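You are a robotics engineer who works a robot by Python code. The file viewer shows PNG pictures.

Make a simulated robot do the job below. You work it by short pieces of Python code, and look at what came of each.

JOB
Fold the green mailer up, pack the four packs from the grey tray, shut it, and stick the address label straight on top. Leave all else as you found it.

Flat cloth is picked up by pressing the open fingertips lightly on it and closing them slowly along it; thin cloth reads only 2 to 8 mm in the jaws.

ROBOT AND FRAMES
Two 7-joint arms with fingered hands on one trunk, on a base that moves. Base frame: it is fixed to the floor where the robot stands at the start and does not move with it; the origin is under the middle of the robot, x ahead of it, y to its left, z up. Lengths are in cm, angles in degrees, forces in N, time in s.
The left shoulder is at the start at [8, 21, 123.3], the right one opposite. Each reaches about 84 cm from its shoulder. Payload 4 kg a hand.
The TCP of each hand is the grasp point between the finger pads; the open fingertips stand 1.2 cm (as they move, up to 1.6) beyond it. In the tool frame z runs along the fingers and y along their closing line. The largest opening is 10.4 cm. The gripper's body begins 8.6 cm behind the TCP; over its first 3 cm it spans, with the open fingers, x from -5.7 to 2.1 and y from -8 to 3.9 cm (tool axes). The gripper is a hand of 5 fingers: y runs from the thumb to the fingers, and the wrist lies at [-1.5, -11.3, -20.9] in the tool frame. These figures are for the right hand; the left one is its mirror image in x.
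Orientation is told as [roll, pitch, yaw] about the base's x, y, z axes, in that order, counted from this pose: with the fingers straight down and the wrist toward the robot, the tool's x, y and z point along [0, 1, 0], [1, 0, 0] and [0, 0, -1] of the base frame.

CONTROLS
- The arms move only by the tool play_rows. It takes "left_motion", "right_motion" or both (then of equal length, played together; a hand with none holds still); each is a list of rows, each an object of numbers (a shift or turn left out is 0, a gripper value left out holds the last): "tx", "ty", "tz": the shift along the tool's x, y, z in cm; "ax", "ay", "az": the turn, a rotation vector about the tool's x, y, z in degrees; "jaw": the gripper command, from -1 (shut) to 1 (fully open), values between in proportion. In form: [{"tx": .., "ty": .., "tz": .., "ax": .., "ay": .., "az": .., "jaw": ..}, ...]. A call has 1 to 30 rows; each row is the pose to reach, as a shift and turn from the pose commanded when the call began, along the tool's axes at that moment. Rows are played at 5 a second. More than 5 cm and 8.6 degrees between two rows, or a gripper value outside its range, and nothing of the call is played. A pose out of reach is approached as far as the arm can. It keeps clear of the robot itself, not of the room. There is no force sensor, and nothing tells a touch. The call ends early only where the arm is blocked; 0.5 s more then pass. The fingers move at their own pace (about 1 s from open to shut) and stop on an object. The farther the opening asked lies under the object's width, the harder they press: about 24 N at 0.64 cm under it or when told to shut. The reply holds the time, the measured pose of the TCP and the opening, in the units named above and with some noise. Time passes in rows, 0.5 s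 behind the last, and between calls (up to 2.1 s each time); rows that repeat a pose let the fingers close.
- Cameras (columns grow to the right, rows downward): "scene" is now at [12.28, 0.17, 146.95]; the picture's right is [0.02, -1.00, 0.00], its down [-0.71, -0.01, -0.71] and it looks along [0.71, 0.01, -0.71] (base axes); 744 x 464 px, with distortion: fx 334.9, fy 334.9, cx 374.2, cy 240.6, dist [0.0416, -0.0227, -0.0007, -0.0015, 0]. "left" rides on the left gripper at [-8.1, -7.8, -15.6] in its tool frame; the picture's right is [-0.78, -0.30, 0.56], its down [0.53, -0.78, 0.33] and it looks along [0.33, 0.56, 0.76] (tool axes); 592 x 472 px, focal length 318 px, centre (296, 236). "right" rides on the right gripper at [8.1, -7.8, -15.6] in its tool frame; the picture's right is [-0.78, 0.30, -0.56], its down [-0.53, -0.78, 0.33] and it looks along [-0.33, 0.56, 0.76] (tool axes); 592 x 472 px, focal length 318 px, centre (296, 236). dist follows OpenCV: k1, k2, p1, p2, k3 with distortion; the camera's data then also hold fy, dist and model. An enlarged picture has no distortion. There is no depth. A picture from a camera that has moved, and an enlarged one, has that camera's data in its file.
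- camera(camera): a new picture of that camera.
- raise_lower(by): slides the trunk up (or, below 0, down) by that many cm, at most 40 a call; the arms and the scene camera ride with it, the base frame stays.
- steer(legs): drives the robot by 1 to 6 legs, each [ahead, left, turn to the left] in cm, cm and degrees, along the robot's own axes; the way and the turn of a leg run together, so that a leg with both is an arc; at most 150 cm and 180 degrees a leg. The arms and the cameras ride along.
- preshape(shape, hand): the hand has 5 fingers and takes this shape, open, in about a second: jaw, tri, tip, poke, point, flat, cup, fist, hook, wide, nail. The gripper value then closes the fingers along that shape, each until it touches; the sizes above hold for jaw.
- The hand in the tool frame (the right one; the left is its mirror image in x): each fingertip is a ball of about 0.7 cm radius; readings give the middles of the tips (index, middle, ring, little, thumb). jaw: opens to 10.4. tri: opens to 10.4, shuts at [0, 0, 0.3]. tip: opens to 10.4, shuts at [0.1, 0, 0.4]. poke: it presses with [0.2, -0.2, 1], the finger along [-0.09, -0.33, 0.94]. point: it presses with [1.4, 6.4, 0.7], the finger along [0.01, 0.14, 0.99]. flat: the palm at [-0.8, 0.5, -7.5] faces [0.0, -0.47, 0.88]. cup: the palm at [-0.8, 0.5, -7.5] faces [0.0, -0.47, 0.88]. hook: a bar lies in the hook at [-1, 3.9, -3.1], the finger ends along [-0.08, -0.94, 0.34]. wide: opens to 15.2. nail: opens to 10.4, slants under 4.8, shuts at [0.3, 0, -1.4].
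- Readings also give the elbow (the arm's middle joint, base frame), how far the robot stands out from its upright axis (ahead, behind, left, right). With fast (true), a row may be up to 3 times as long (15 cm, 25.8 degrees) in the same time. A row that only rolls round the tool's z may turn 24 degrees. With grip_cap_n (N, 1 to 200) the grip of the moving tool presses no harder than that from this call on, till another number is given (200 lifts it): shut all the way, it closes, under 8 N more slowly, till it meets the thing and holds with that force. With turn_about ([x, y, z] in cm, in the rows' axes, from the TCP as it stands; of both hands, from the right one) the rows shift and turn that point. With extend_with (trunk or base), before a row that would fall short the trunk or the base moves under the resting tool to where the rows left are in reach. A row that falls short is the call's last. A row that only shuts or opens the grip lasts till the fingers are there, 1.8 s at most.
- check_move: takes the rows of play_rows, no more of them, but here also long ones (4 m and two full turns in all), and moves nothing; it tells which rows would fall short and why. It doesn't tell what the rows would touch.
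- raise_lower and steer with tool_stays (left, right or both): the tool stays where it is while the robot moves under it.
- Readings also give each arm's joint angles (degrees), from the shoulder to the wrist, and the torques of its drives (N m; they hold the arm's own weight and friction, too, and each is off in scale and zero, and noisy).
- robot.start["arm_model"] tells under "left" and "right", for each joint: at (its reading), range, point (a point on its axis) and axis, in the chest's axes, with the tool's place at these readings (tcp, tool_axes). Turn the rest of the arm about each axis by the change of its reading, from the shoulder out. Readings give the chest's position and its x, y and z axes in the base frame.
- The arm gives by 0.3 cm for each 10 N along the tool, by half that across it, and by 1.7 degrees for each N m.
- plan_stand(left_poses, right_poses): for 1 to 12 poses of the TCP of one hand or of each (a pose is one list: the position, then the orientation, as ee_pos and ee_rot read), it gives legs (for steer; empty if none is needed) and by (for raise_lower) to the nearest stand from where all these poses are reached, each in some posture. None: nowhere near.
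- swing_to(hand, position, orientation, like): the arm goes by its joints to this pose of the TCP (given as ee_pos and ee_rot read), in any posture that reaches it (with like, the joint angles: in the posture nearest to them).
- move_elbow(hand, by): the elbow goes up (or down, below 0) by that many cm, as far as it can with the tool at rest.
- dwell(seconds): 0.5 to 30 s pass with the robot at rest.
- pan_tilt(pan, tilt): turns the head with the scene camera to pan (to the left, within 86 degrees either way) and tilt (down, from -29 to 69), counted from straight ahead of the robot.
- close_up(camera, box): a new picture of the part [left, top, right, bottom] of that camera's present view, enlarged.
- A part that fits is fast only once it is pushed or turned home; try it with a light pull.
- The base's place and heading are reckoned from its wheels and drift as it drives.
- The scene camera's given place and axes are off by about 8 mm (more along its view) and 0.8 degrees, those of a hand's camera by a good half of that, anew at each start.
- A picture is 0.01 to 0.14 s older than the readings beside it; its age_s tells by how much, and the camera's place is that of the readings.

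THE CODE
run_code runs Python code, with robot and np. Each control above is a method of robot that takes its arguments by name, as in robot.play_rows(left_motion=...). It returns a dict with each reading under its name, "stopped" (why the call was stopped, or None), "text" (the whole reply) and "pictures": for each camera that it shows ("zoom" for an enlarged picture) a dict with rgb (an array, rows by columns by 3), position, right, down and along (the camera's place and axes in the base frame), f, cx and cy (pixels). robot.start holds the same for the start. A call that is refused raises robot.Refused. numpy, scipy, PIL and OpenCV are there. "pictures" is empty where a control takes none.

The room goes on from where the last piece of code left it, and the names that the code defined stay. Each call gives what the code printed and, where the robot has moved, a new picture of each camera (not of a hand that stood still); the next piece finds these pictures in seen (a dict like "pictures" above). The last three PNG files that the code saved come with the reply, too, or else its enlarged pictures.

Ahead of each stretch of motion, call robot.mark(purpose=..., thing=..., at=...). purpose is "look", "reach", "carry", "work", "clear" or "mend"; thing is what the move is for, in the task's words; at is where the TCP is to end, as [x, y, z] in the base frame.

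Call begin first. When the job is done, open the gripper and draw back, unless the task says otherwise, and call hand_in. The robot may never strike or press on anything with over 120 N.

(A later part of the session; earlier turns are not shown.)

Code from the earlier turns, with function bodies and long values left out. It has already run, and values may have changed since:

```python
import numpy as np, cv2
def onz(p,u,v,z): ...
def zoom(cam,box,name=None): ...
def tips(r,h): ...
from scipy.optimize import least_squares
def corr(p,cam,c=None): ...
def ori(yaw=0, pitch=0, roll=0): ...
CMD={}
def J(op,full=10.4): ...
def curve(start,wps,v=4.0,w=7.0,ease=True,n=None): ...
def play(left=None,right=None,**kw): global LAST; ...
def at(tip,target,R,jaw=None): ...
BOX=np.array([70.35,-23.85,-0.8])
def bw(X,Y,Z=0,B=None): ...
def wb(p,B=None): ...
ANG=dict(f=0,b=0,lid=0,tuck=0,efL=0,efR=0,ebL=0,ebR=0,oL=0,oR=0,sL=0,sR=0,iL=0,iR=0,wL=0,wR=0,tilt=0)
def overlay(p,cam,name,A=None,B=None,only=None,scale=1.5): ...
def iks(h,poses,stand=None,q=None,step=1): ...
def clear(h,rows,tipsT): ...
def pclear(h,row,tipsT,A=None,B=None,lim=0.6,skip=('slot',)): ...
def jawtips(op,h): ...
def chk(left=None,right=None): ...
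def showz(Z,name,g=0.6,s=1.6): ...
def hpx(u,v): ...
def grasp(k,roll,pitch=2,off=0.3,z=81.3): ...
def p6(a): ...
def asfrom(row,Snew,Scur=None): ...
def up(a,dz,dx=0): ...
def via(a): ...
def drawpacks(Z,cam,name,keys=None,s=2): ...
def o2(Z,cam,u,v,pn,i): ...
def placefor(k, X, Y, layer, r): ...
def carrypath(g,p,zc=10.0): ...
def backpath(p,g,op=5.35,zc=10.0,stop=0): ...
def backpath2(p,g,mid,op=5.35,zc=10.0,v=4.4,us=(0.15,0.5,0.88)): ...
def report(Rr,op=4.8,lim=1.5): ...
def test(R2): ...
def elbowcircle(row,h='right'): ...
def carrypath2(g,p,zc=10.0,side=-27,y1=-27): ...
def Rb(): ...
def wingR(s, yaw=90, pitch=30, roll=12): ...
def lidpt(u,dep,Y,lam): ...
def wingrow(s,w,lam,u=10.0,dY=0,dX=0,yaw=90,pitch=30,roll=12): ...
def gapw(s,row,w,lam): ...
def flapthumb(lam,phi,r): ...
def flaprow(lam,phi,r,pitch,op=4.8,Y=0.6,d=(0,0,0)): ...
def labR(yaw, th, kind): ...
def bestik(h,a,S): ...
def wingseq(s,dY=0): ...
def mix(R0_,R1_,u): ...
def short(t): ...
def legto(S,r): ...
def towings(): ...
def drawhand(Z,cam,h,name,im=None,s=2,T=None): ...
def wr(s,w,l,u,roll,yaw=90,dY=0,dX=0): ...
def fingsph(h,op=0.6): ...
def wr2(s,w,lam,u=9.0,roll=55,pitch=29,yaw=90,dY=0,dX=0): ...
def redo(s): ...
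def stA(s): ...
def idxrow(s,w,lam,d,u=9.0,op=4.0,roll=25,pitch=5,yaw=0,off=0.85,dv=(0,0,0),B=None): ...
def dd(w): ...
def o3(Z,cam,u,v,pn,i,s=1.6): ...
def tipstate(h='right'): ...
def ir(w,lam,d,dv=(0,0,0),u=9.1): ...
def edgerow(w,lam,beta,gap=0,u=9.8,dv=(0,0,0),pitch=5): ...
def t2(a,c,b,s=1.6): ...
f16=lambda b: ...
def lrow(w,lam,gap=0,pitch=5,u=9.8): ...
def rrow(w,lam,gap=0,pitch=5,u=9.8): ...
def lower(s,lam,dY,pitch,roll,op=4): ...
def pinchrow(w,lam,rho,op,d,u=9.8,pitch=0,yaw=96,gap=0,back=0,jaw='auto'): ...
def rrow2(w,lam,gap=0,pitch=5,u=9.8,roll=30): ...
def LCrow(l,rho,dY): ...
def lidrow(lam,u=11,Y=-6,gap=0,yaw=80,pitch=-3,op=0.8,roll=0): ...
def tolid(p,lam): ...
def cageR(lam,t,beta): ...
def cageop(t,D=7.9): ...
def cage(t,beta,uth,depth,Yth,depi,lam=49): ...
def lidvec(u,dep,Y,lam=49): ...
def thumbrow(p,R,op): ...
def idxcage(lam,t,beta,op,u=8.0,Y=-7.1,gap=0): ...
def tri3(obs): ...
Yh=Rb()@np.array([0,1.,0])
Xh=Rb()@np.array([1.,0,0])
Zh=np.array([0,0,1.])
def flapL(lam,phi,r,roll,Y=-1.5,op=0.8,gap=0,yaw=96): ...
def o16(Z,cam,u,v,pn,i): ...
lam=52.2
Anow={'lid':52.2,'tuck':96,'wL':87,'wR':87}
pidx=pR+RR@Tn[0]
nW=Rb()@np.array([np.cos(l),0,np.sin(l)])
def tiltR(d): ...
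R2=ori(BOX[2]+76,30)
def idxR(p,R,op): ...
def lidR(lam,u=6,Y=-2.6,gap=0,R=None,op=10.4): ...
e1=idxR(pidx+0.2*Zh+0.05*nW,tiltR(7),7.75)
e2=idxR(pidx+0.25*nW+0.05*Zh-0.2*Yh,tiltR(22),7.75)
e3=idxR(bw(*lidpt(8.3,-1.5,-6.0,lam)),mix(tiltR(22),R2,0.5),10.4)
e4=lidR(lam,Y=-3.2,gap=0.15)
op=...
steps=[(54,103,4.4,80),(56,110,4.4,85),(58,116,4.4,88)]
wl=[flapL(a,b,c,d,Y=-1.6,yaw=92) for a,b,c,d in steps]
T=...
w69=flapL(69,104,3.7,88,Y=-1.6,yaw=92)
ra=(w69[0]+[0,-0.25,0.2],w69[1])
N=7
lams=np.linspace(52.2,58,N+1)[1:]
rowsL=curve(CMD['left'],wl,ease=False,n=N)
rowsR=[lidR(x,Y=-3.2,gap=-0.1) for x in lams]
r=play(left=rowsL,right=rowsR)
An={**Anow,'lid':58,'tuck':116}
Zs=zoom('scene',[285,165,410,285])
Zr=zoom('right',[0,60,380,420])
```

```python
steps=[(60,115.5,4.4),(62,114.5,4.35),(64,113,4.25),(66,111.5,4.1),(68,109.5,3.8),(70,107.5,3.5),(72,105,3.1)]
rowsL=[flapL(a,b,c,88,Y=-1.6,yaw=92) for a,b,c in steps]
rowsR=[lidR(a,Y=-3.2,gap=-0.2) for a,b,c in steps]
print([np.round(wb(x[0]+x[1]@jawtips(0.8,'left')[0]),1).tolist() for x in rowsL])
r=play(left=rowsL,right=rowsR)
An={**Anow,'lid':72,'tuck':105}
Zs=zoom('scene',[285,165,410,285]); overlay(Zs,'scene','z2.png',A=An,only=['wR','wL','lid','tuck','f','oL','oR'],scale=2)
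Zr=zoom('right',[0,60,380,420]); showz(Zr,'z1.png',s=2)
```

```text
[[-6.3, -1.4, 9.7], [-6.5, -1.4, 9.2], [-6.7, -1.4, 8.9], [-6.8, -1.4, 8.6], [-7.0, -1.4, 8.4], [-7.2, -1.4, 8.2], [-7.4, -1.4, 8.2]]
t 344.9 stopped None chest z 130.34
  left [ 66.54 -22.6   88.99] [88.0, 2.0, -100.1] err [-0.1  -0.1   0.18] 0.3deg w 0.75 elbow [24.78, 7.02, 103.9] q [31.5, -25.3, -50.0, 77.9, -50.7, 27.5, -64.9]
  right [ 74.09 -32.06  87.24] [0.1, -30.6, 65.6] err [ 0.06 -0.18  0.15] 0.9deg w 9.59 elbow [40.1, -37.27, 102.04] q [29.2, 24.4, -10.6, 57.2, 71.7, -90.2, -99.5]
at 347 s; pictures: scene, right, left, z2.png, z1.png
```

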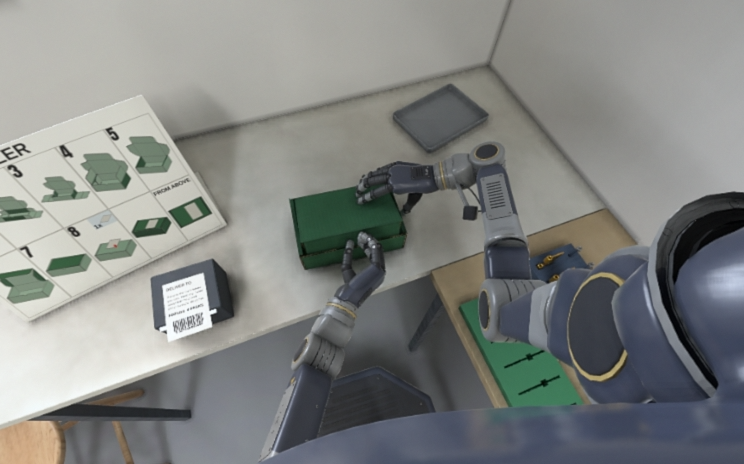

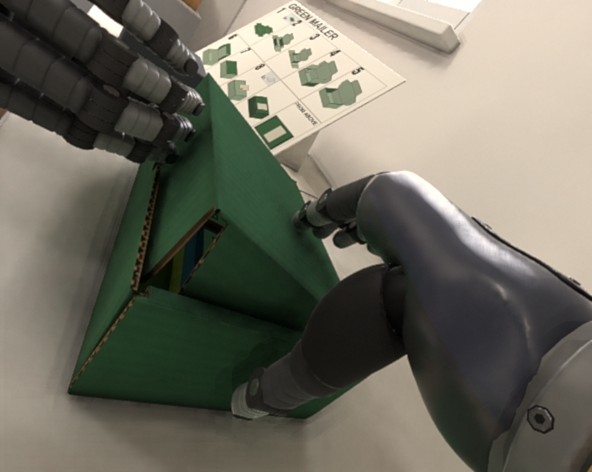

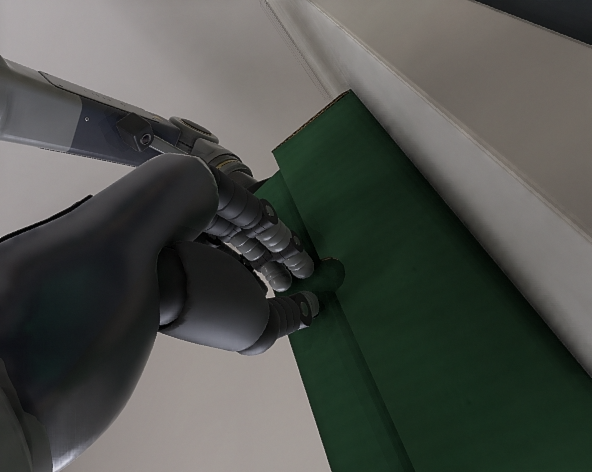

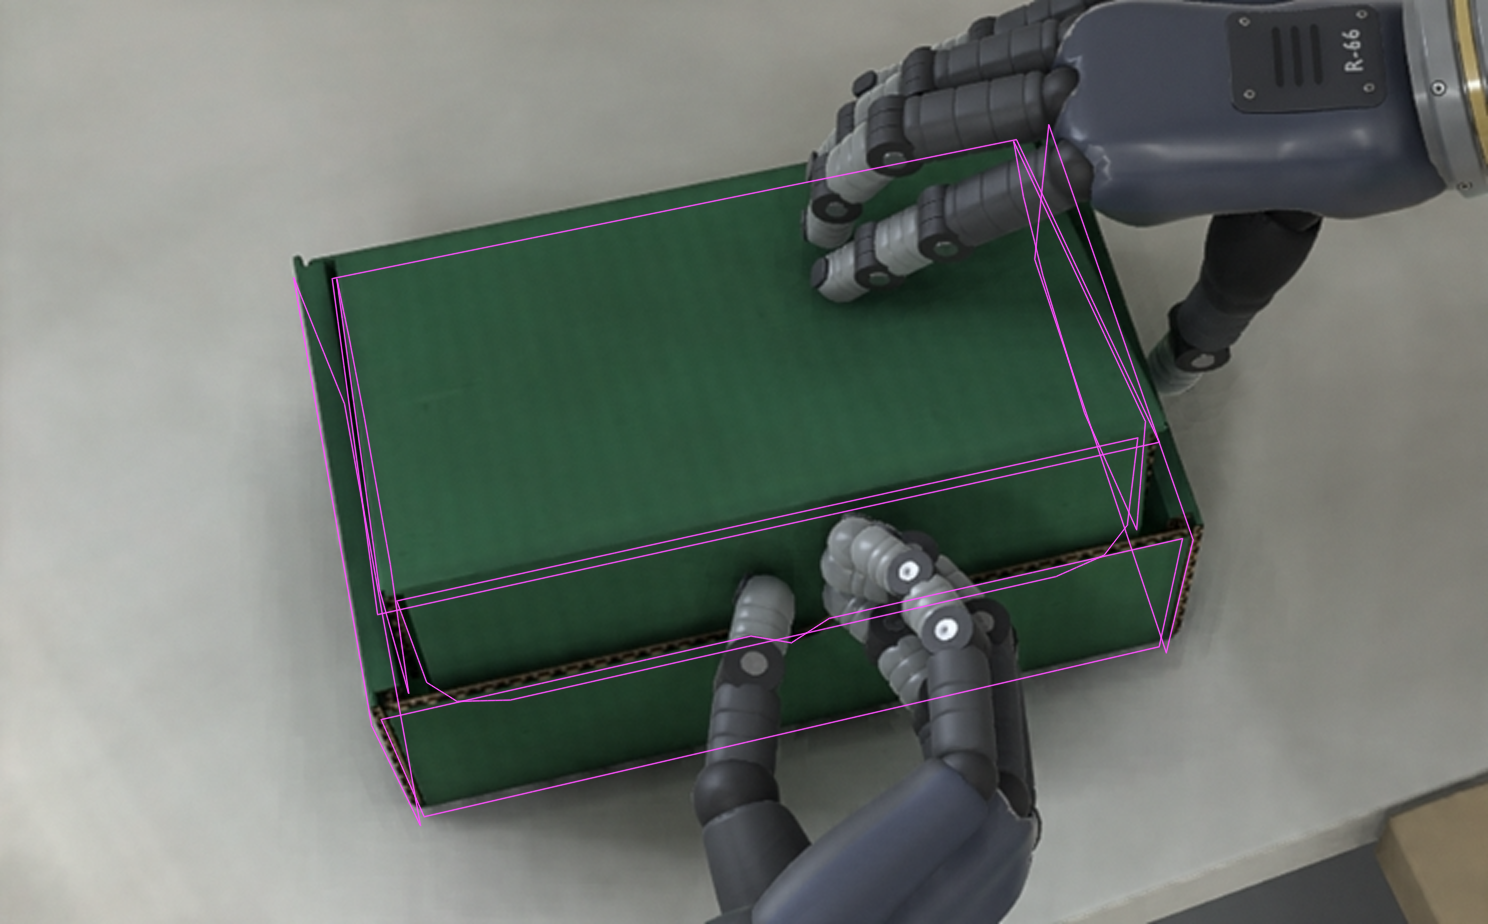

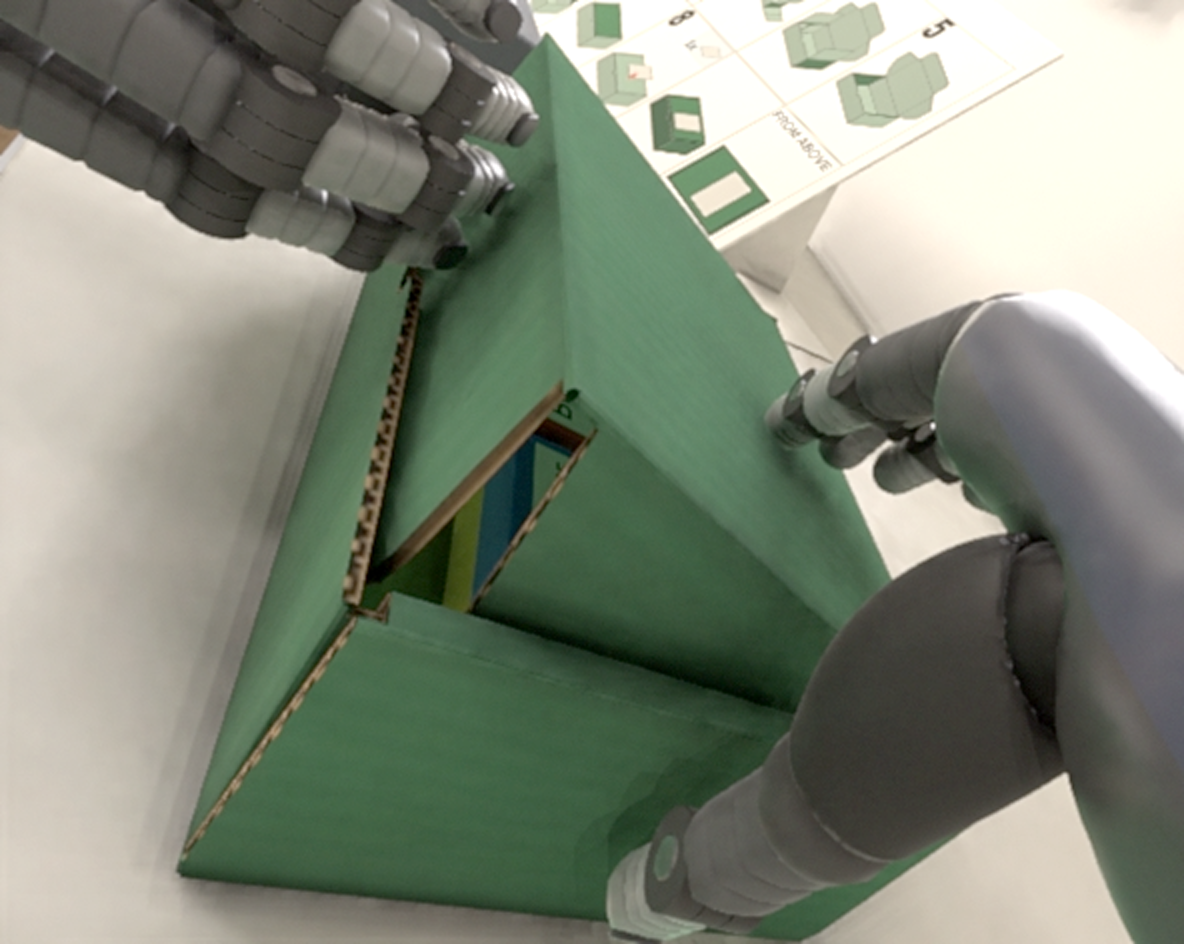

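```python
Zd=zoom('scene',[135,250,250,350]); showz(Zd,'z1.png',g=0.8,s=2)
Zh1=zoom('scene',[0,200,150,310]); showz(Zh1,'z2.png',g=1.0,s=2)
Zh2=zoom('scene',[85,170,230,270]); showz(Zh2,'z3.png',g=1.0,s=2)
```

```text
at 352 s; pictures: z1.png, z2.png, z3.png
```

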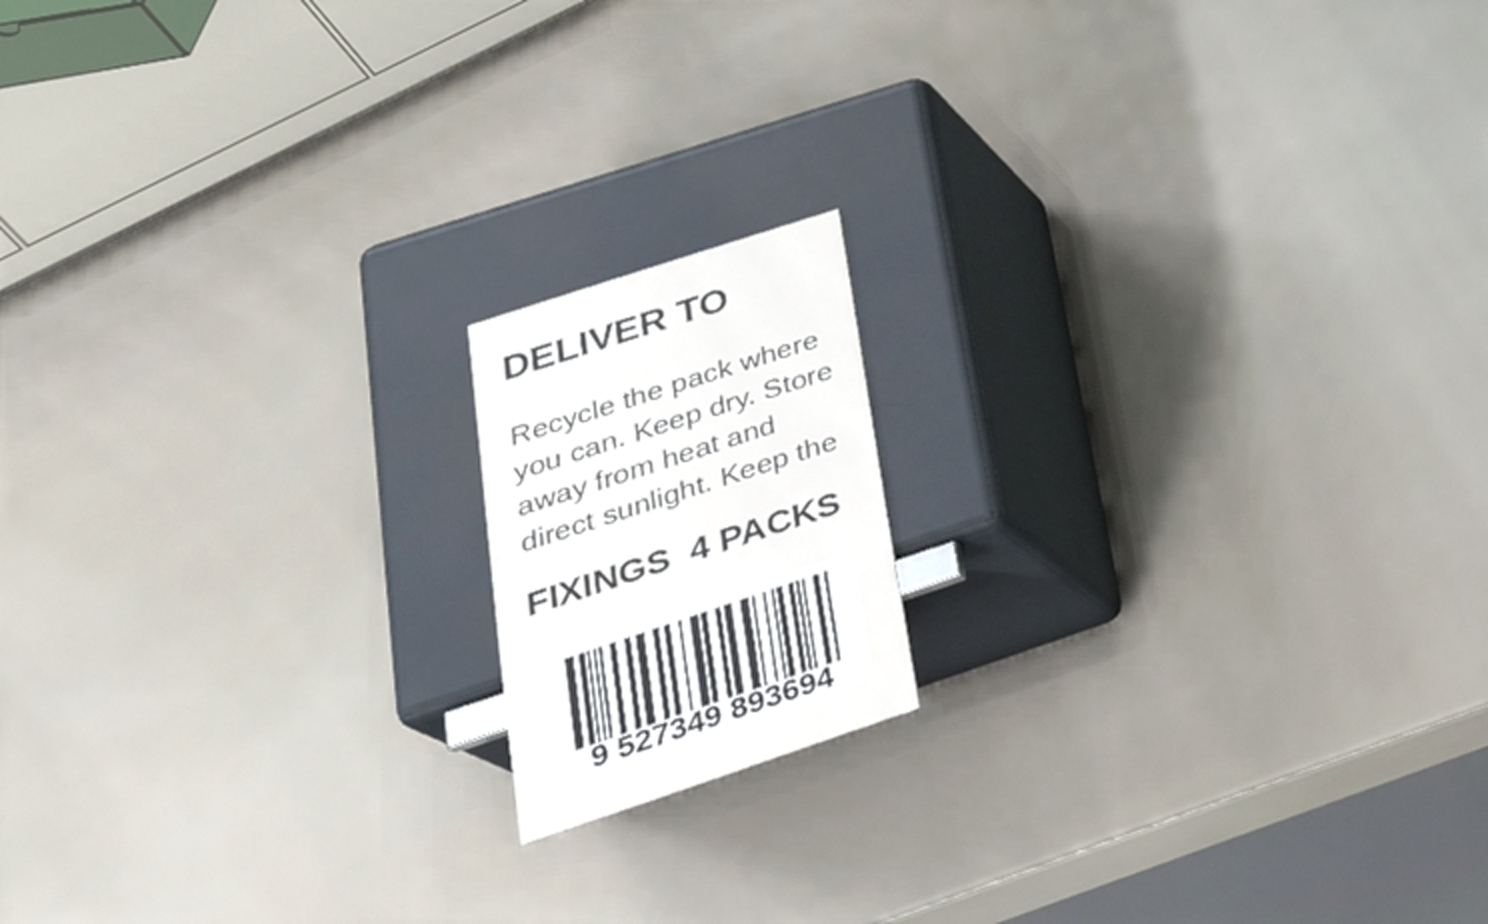

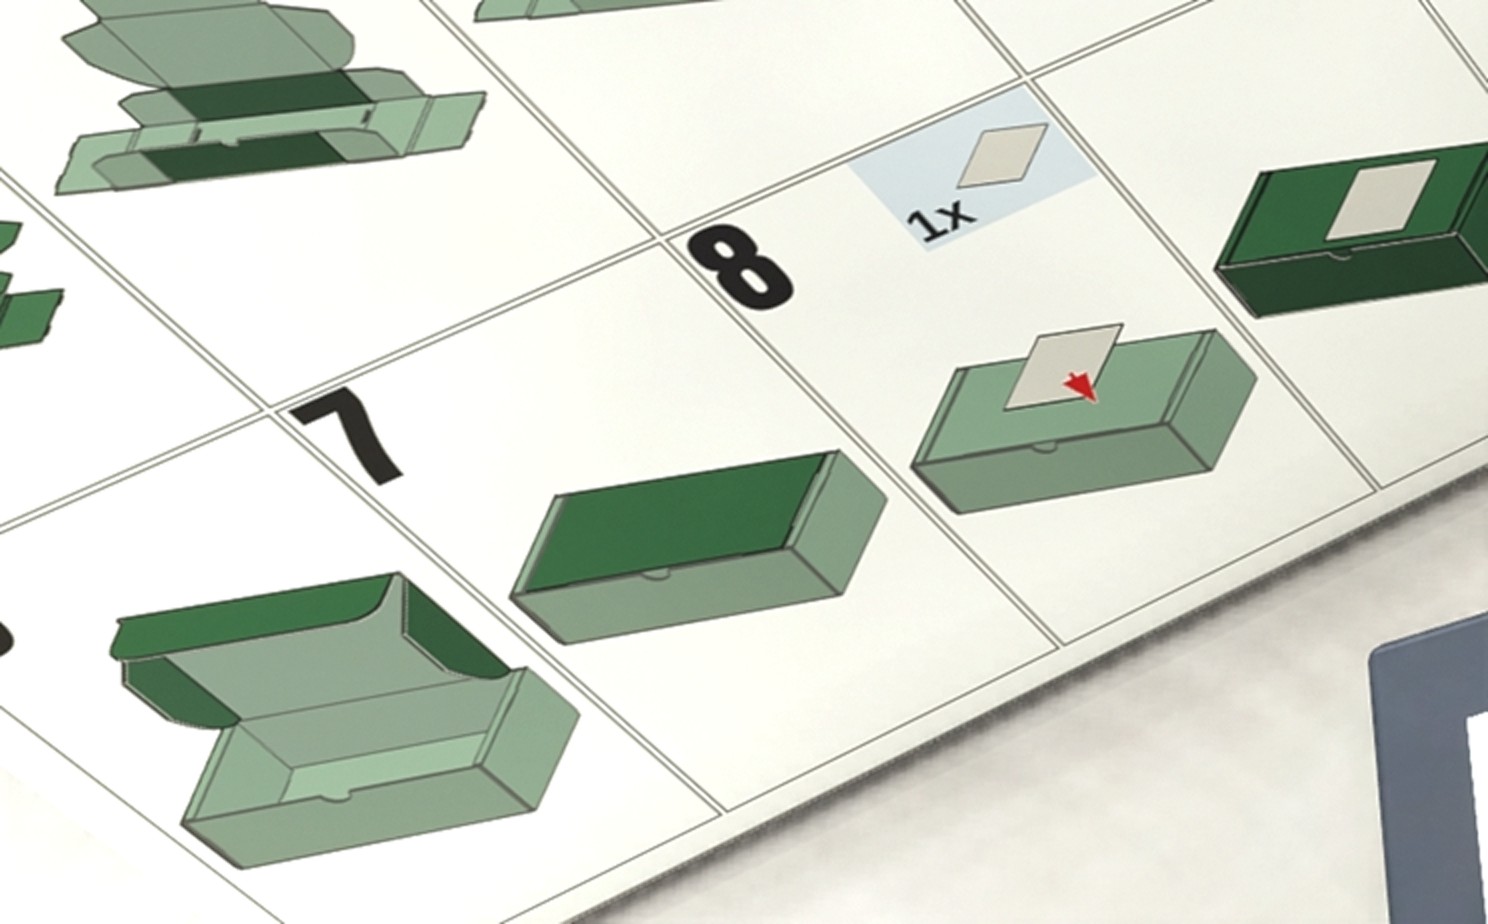

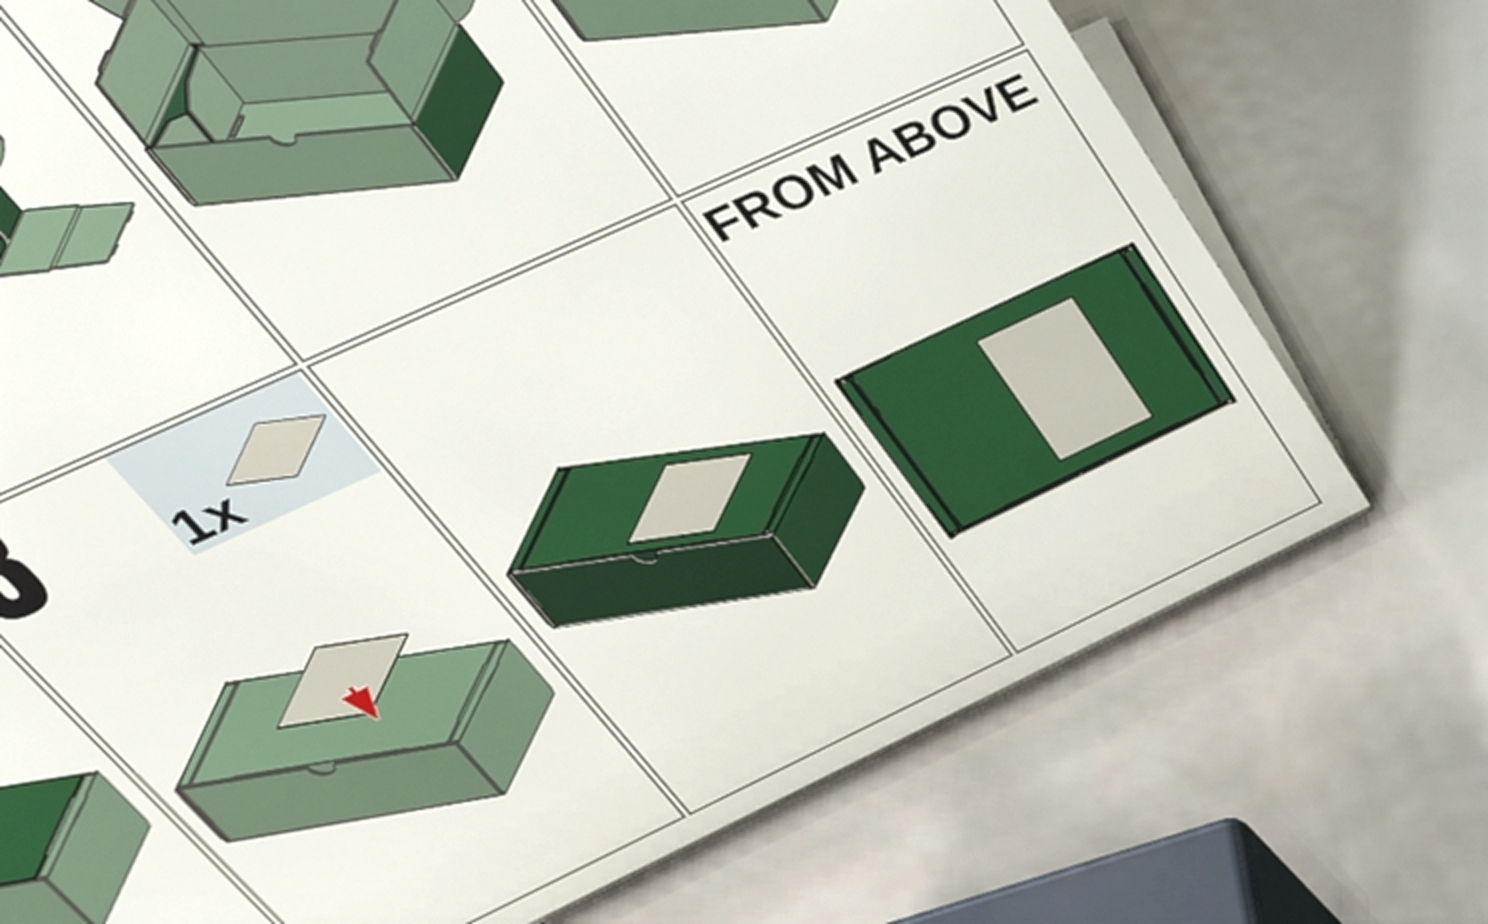

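```python
H=cv2.getPerspectiveTransform(np.float32([[836,381],[1133,243],[1236,401],[953,538]]),np.float32([[7.45,11.55],[7.45,-11.55],[-7.45,-11.55],[-7.45,11.55]]))
print('sheet label',cv2.perspectiveTransform(np.float32([[[977,342],[1072,297],[1152,416],[1061,462]]]),H)[0].round(2).tolist())
qd=corr(Zd,'scene')
for z in (87.0,87.4,87.8):
    LC=np.array([onz(qd,*hpx(u,v),z) for u,v in [(521,846),(920,708),(839,208),(467,325)]])
    print(z,LC.round(2).tolist(),[round(float(np.linalg.norm(LC[i]-LC[(i+1)%4])),2) for i in range(4)])
print('disp top',[np.round(onz(qd,*hpx(u,v),87.3),1).tolist() for u,v in [(398,716),(1000,516),(924,78),(361,253)]],'bottom',[np.round(onz(qd,*hpx(u,v),80),1).tolist() for u,v in [(1120,615),(1046,205)]])
print('bar',[np.round(onz(qd,*hpx(u,v),87.3),1).tolist() for u,v in [(447,745),(960,575),(956,541)]])
LC=np.array([onz(qd,*hpx(u,v),87.4) for u,v in [(521,846),(920,708),(839,208),(467,325)]])
dl=(LC[2]+LC[3]-LC[0]-LC[1])/2;yawl=np.degrees(np.arctan2(dl[1],dl[0]));dl/=np.linalg.norm(dl);print('yaw',yawl)
nc=(LC[0]+LC[1])/2
for kind in 'ab':
    Rl=labR(yawl,8,kind);RL=CMD['left'][1]
    wps=[(CMD['left'][0]-4.5*Xh+0.8*Zh,RL,J(0.8)),(np.array([57.5,-10,91]),mix(RL,Rl,0.35),J(3)),(np.array([56.5,5,90]),mix(RL,Rl,0.85),J(3)),(nc-5*dl+[0,0,0.7],Rl,J(3)),(nc+1.0*dl,Rl,J(3)),(nc+[-1,-2,4],Rl),(bw(-4.4,-2,14),labR(BOX[2],20,kind)),(bw(-4.2,-2,10.2),labR(BOX[2],26,kind))]
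    rows=curve(CMD['left'],wps);print(kind,len(rows),chk(left=rows));iks('left',wps)
```

```text
sheet label [[5.619999885559082, 1.8300000429153442], [5.670000076293945, -5.659999847412109], [-5.559999942779541, -5.639999866485596], [-5.71999979019165, 1.8700000047683716]]
87.0 [[62.93, 15.75, 87.0], [62.44, 8.06, 87.0], [73.99, 7.35, 87.0], [74.5, 15.07, 87.0]] [7.71, 11.58, 7.73, 11.59]
87.4 [[62.76, 15.58, 87.4], [62.27, 7.93, 87.4], [73.76, 7.23, 87.4], [74.26, 14.9, 87.4]] [7.66, 11.5, 7.68, 11.52]
87.8 [[62.6, 15.4, 87.8], [62.11, 7.8, 87.8], [73.52, 7.11, 87.8], [74.03, 14.73, 87.8]] [7.61, 11.43, 7.64, 11.45]
disp top [[66.4, 17.4, 87.3], [65.6, 5.6, 87.3], [76.2, 4.9, 87.3], [76.9, 16.7, 87.3]] bottom [[65.5, 5.7, 80.0], [76.2, 5.0, 80.0]]
bar [[65.4, 16.6, 87.3], [64.7, 6.6, 87.3], [65.4, 6.6, 87.3]]
yaw -3.424121044431982
a 33 every row is in reach
[ 62.15 -22.18  89.61] q [ 24. -32. -44.  82. -47.  29. -71.] e 0.0 elb [ 21.   8. 106.] wrist [44. -8. 92.]
[ 57.5 -10.   91. ] q [  4. -38. -17.  80. -27.  62. -55.] e 0.0 elb [ 18.  13. 108.] wrist [38.  3. 88.]
[56.5  5.  90. ] q [ -3. -36.  -2.  64.  -1.  91. -17.] e 0.0 elb [ 19.  15. 107.] wrist [35. 11. 82.]
[57.53 12.05 88.1 ] q [ -4. -32.   8.  57.   4.  94.   3.] e 0.0 elb [ 21.  14. 106.] wrist [35. 15. 80.]
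[63.52 11.69 87.4 ] q [ -5. -24.  10.  54.   2.  88.   4.] e 0.0 elb [ 24.  14. 104.] wrist [41. 15. 79.]
[61.52  9.75 91.4 ] q [ -0. -33.   4.  68.   2.  83.   1.] e 0.0 elb [ 20.  13. 106.] wrist [39. 13. 83.]
[ 69.64 -24.75  94.  ] q [ 64. -28. -88.  57.  12.  60. -40.] e 0.0 elb [ 28.   1. 104.] wrist [ 47. -19.  91.]
[ 69.83 -24.78  90.2 ] q [ 67. -30. -86.  53.  11.  58. -38.] e 0.0 elb [ 29.  -1. 104.] wrist [ 47. -19.  89.]
b 32 every row is in reach
[ 62.15 -22.18  89.61] q [ 24. -32. -44.  82. -47.  29. -71.] e 0.0 elb [ 21.   8. 106.] wrist [44. -8. 92.]
[ 57.5 -10.   91. ] q [-15. -45. -19. 109. -65.   0. -63.] e 0.0 elb [ 18.  20. 110.] wrist [ 39.   2. 100.]
[56.5  5.  90. ] q [-50. -55.  -5. 120. -56. -43. -83.] e 0.0 elb [ 25.  33. 115.] wrist [ 38.   8. 104.]
[57.53 12.05 88.1 ] q [-49. -59.   1. 117. -55. -42. -89.] e 0.0 elb [ 23.  34. 117.] wrist [ 38.  12. 102.]
[63.52 11.69 87.4 ] q [ -52.  -50.   13.  114.  -38.  -40. -105.] e 0.0 elb [ 25.  32. 113.] wrist [ 44.  11. 101.]
[61.52  9.75 91.4 ] q [ -50.  -53.    7.  123.  -40.  -47. -106.] e 0.0 elb [ 25.  32. 114.] wrist [ 42.   9. 105.]
[ 69.64 -24.75  94.  ] q [ -52.   23.   -8.   83.  -24.  -87. -125.] e 0.0 elb [ 43.   3. 102.] wrist [ 54. -24. 112.]
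[ 69.83 -24.78  90.2 ] q [ -45.   24.  -15.   77.  -16.  -85. -124.] e 0.0 elb [ 45.   3. 102.] wrist [ 56. -24. 110.]
at 355 s; pictures: scene
```

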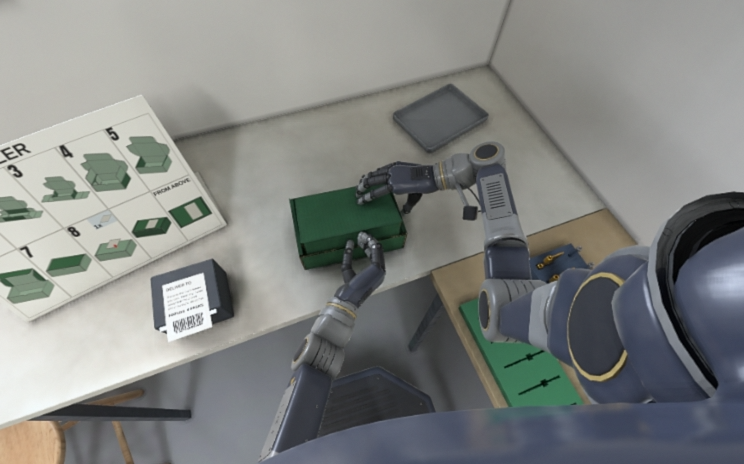

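```python
RL=CMD['left'][1];pL=CMD['left'][0]
Rl=labR(yawl,8,'a')
rowsL=curve(CMD['left'],[(pL-2.5*Xh+0.4*Zh,RL,J(0.8)),(pL-5.0*Xh+0.9*Zh+0.8*Yh,mix(RL,Rl,0.04),J(0.8))],n=6,ease=False)
lamv=[72,74,77,80,83,86,88.5,90.5,92,92]
gaps=[-0.2,-0.2,-0.2,-0.2,-0.22,-0.25,-0.3,-0.35,-0.4,-0.5]
rowsR=[lidR(a,Y=-3.2,gap=g) for a,g in zip(lamv,gaps)]
print(np.round(wb(rowsR[-1][0]+R2@jawtips(10.4,'right')[0]),2))
robot.mark(purpose='work',thing='lid of the green mailer',at=[float(v) for v in rowsR[-1][0]])
r=play(left=rowsL,right=rowsR)
print(np.round([wb(p) for p in tips(r,'right')],2).tolist())
An={**Anow,'lid':90,'tuck':90}
Zs=zoom('scene',[285,165,410,285]); showz(Zs,'z2.png',s=2)
Zr=zoom('right',[0,60,380,420]); showz(Zr,'z1.png',s=2)
```

```text
[ 1.39 -2.97  7.36]
t 358.7 stopped None chest z 130.1
  left [ 61.7  -21.59  89.91] [88.3, -1.7, -99.1] err [-0.01 -0.25  0.2 ] 0.4deg w 0.8 elbow [20.48, 7.36, 106.07] q [24.5, -33.6, -41.6, 81.7, -47.6, 33.5, -69.0]
  right [ 73.47 -32.18  85.28] [0.0, -31.1, 65.8] err [-0.11 -0.38  0.53] 1.2deg w 9.54 elbow [40.67, -37.16, 102.11] q [29.2, 24.4, -10.4, 52.7, 72.0, -89.3, -103.9]
[[1.24, -3.85, 7.78], [3.04, -3.89, 8.01], [4.58, -4.4, 8.28], [5.77, -6.11, 9.8], [-0.55, -13.55, 2.06]]
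at 361 s; pictures: scene, right, left, z2.png, z1.png
```

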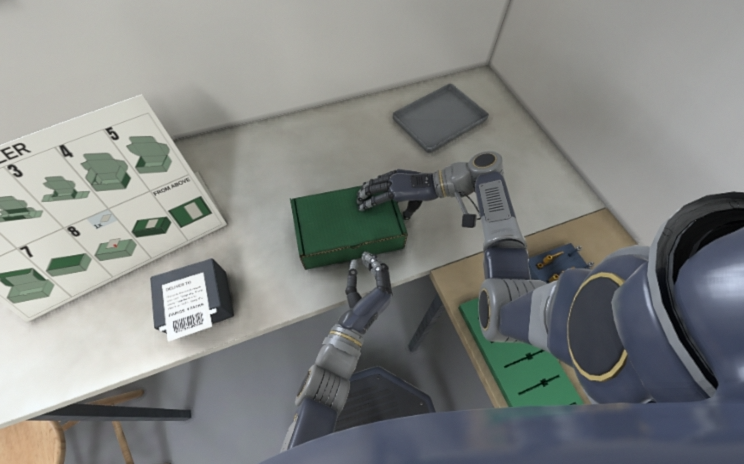

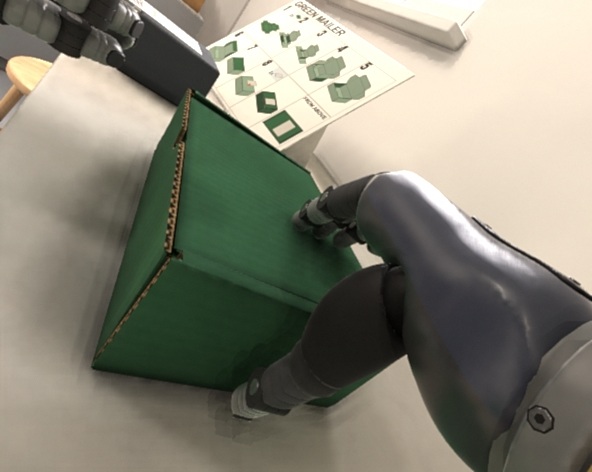

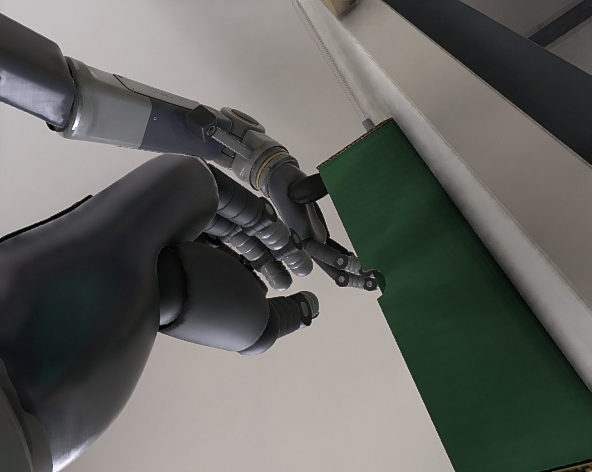

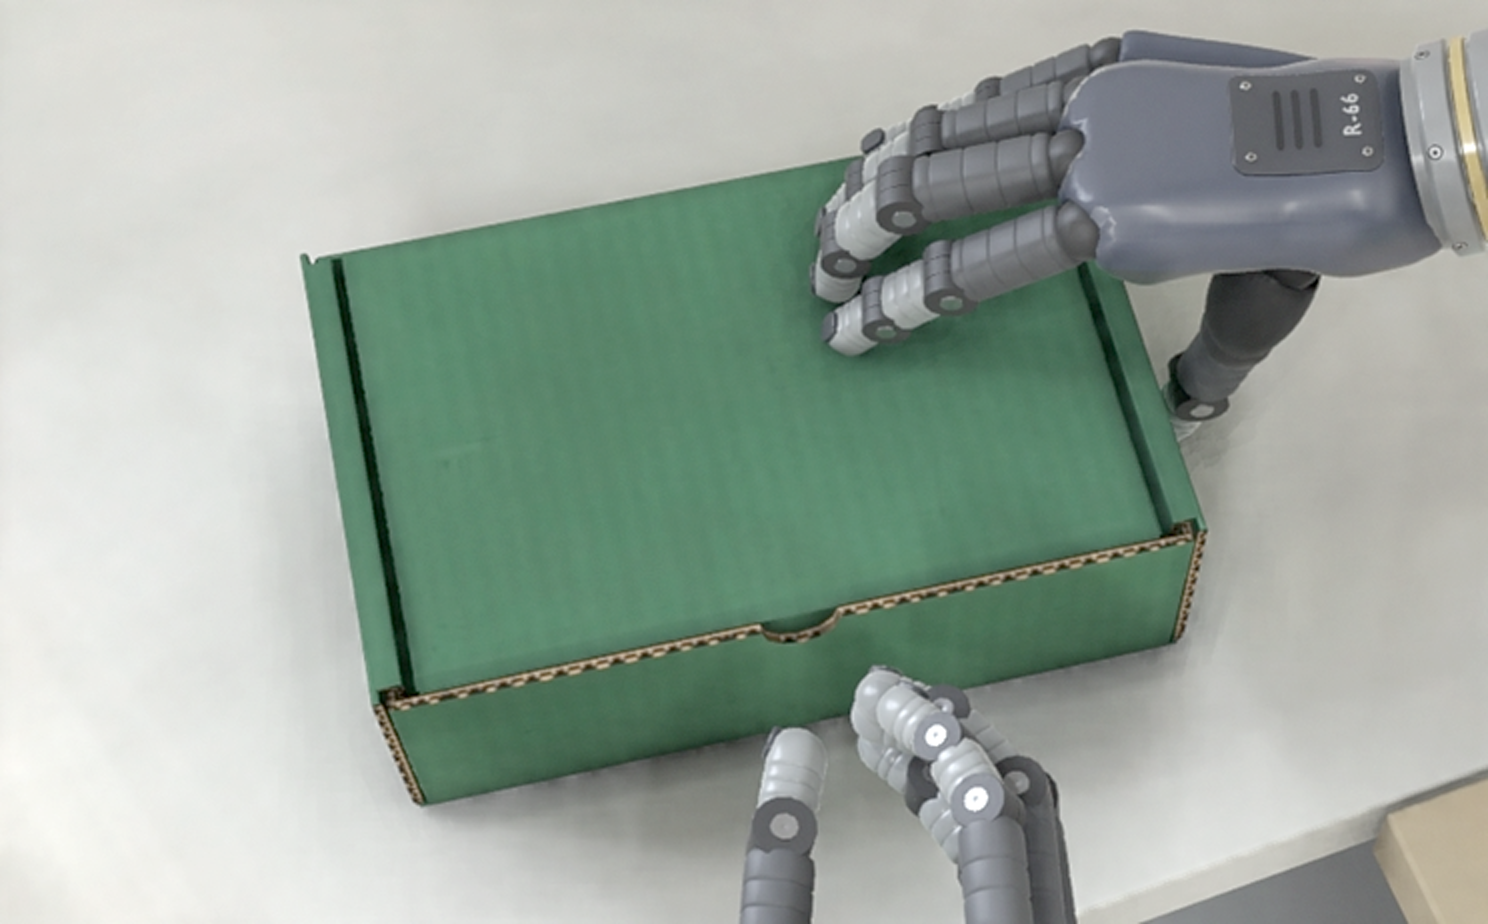

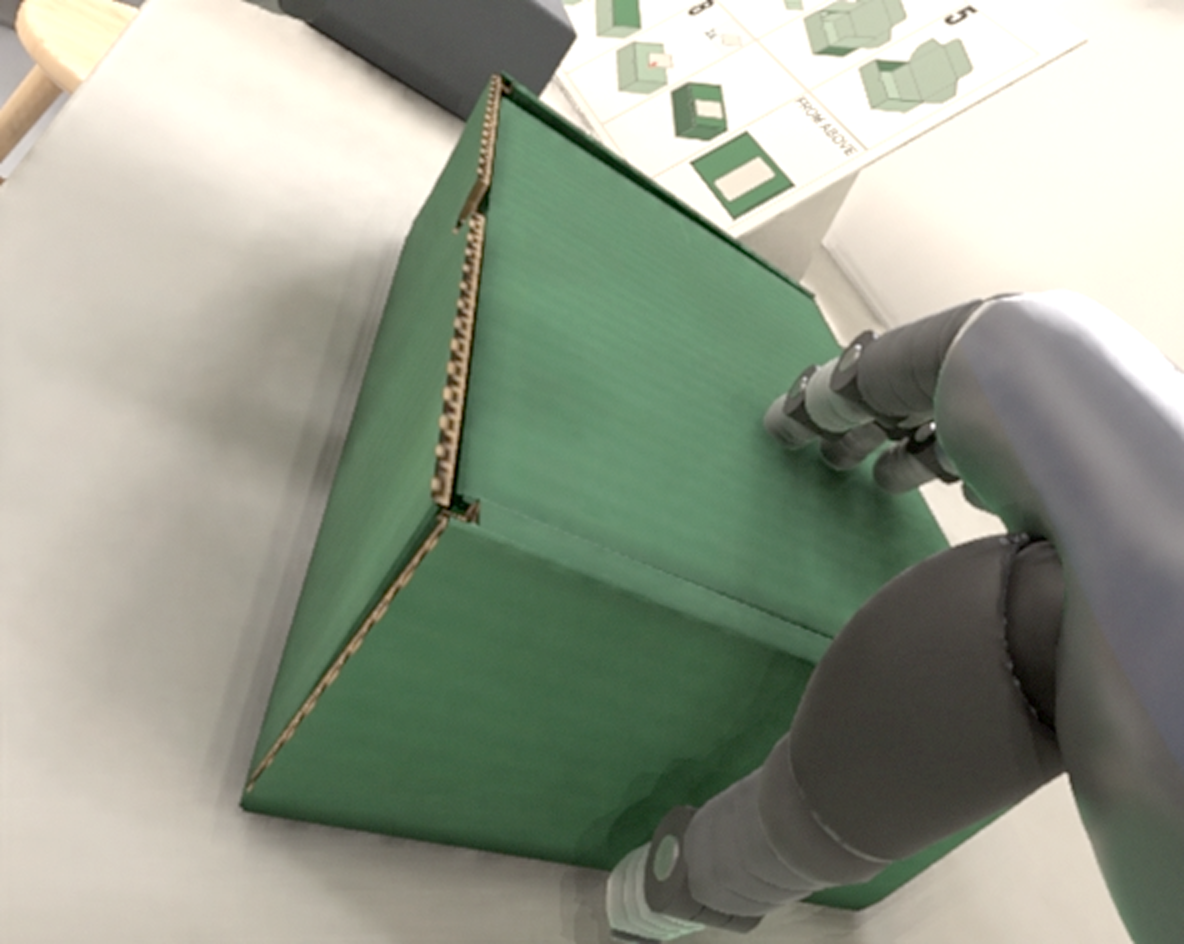

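```python
ANG.update({'lid':90,'tuck':90,'wL':88,'wR':88})
def boxfit(Z,pts):
    # pts: (u,v,X,Y,z) in 2x pixels and box frame
    q=corr(Z,'scene');W=np.array([onz(q,*hpx(u,v),80+z)[:2] for u,v,X,Y,z in pts]);P=np.array([[p[2],p[3]] for p in pts])
    def res(x):
        c,s=np.cos(np.radians(x[2])),np.sin(np.radians(x[2]));return (P@np.array([[c,s],[-s,c]])+x[:2]-W).ravel()
    s=least_squares(res,BOX.copy());print(s.x.round(2),np.abs(s.fun).max().round(2));return s.x
B1=boxfit(Zs,[(302,256,7.45,11.6,7.35),(374,706,-7.45,11.6,7.35),(1207,530,-7.45,-11.6,7.35),(761,631,-7.3,1.1,7.2),(838,613,-7.3,-1.1,7.2),(421,805,-7.45,11.5,0),(1180,641,-7.45,-11.5,0)])
BOX[:]=B1
Xh=Rb()@np.array([1.,0,0]);Yh=Rb()@np.array([0,1.,0])
zl=87.8
LC=np.array([onz(qd,*hpx(u,v),zl) for u,v in [(521,846),(920,708),(839,208),(467,325)]]);nc=(LC[0]+LC[1])/2
Rl=labR(yawl,5,'a');RL=CMD['left'][1]
pre=(nc-3.8*dl+[0,0.2,0.1],Rl,J(3.0))
rowsL=curve(CMD['left'],[(np.array([58.0,-10,91]),mix(RL,Rl,0.35),J(3)),(np.array([56.8,4,89.8]),mix(RL,Rl,0.85),J(3)),pre],v=3.5,w=7.5)
pR=CMD['right'][0]
R3=ori(BOX[2]+72,2)
wait=at(jawtips(0.8,'right')[0],bw(2.6,-9.5,13.0),R3,J(0.8))
rowsR=[(pR+[0,0,0.7],R2,1.0),(pR+[0,0,1.8],R2,1.0)]
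rowsR+=curve(rowsR[-1],[(pR+[0,0,5.0]-1.0*Yh,mix(R2,R3,0.4),1.0),wait],v=2.5,w=6)
op=10.4
for r_ in rowsR:
    op=max((r_[2]+1)/2*10.4,op-2.2);T=jawtips(op,'right');print(round(op,1),np.round(wb(r_[0]+r_[1]@T[0]),1),np.round(wb(r_[0]+r_[1]@T[4]),1),pclear('right',r_,T,lim=0.8))
clear('left',rowsL,jawtips(3,'left'))
print(min(((r_[0]+r_[1]@np.array([-8.1,-7.8,-15.6]))[2]) for r_ in rowsL),max(((r_[0]+r_[1]@np.array([-8.1,-7.8,-15.6]))[0]) for r_ in rowsL))
print(len(rowsL),len(rowsR),chk(left=rowsL,right=rowsR))
```

```text
[ 74.46 -23.99 -10.63] 0.28
10.4 [ 1.2 -2.5  8.1] [ -0.6 -12.8   2.2] ['lid:tip1 -0.0', 'efR:th0.0 0.5', 'ebR:th0.0 0.7', 'oR:th0.0 0.3']
10.4 [ 1.2 -2.5  9.2] [ -0.6 -12.8   3.3] ['efR:th0.0 0.5', 'ebR:th0.0 0.7', 'oR:th0.0 0.3']
10.4 [ 1.2 -2.6  9.6] [ -0.7 -13.    4.1] ['efR:th0.0 0.8', 'oR:th0.0 0.5']
10.4 [ 1.3 -2.8 10.4] [ -0.8 -13.6   5.7] []
8.2 [ 1.2 -4.2 11. ] [ -0.6 -13.3   8. ] []
6.0 [ 1.4 -5.7 11.5] [ -0.1 -12.9   9.9] []
3.8 [ 1.8 -7.3 12.2] [  0.9 -12.5  11.5] []
1.6 [ 2.3 -8.8 12.7] [  1.9 -12.   12.6] []
0.8 [ 2.6 -9.5 13. ] [  2.5 -11.9  13. ] []
left {'disp': np.float64(2.9), 'board': np.float64(15.5), 'rack': np.float64(30.4)} lowest -5.74
80.2712303621044 46.75887788972157
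16 9 every row is in reach
at 363 s; pictures: scene
```

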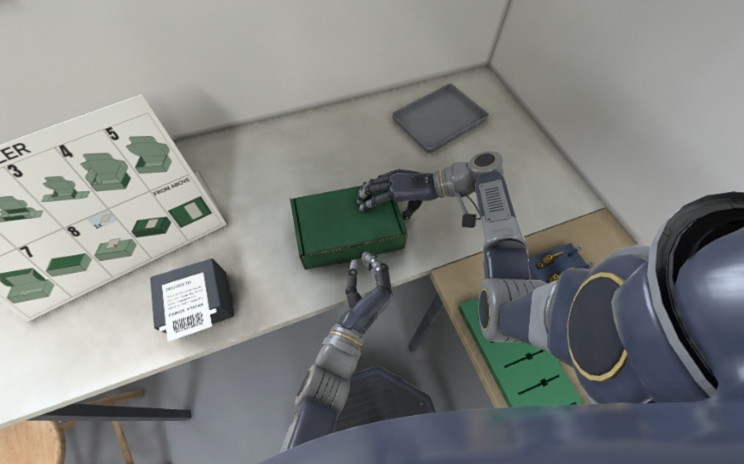

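```python
rowsR=[(pR+[0,0,0.7],R2,1.0),(pR+[0,0,1.8]-0.1*Yh,R2,1.0)]
rowsR+=curve(rowsR[-1],[(pR+[0,0,5.6]-1.5*Yh,mix(R2,R3,0.4),1.0),wait],v=2.5,w=6)
robot.mark(purpose='reach',thing='address label',at=[float(v) for v in pre[0]])
r=play(left=rowsL,right=rowsR)
Zs=zoom('scene',[285,165,410,285]); showz(Zs,'z1.png',s=2)
Zd=zoom('scene',[135,250,250,350]); showz(Zd,'z2.png',g=0.8,s=2)
```

```text
t 367.5 stopped None chest z 130.34
  left [58.45 11.79 88.08] [1.3, -85.1, -4.6] err [-0.11 -0.24  0.18] 0.2deg w 2.87 elbow [22.35, 12.58, 104.83] q [1.7, -28.3, 8.5, 53.3, -1.7, 97.0, 5.5]
  right [ 75.2  -35.3   93.35] [-0.2, -2.2, 61.2] err [-0.05 -0.21 -0.01] 0.3deg w 0.94 elbow [43.22, -38.73, 103.5] q [26.3, 31.2, -17.8, 76.5, 47.6, -94.8, -70.3]
at 367 s; pictures: scene, right, left, z1.png, z2.png
```

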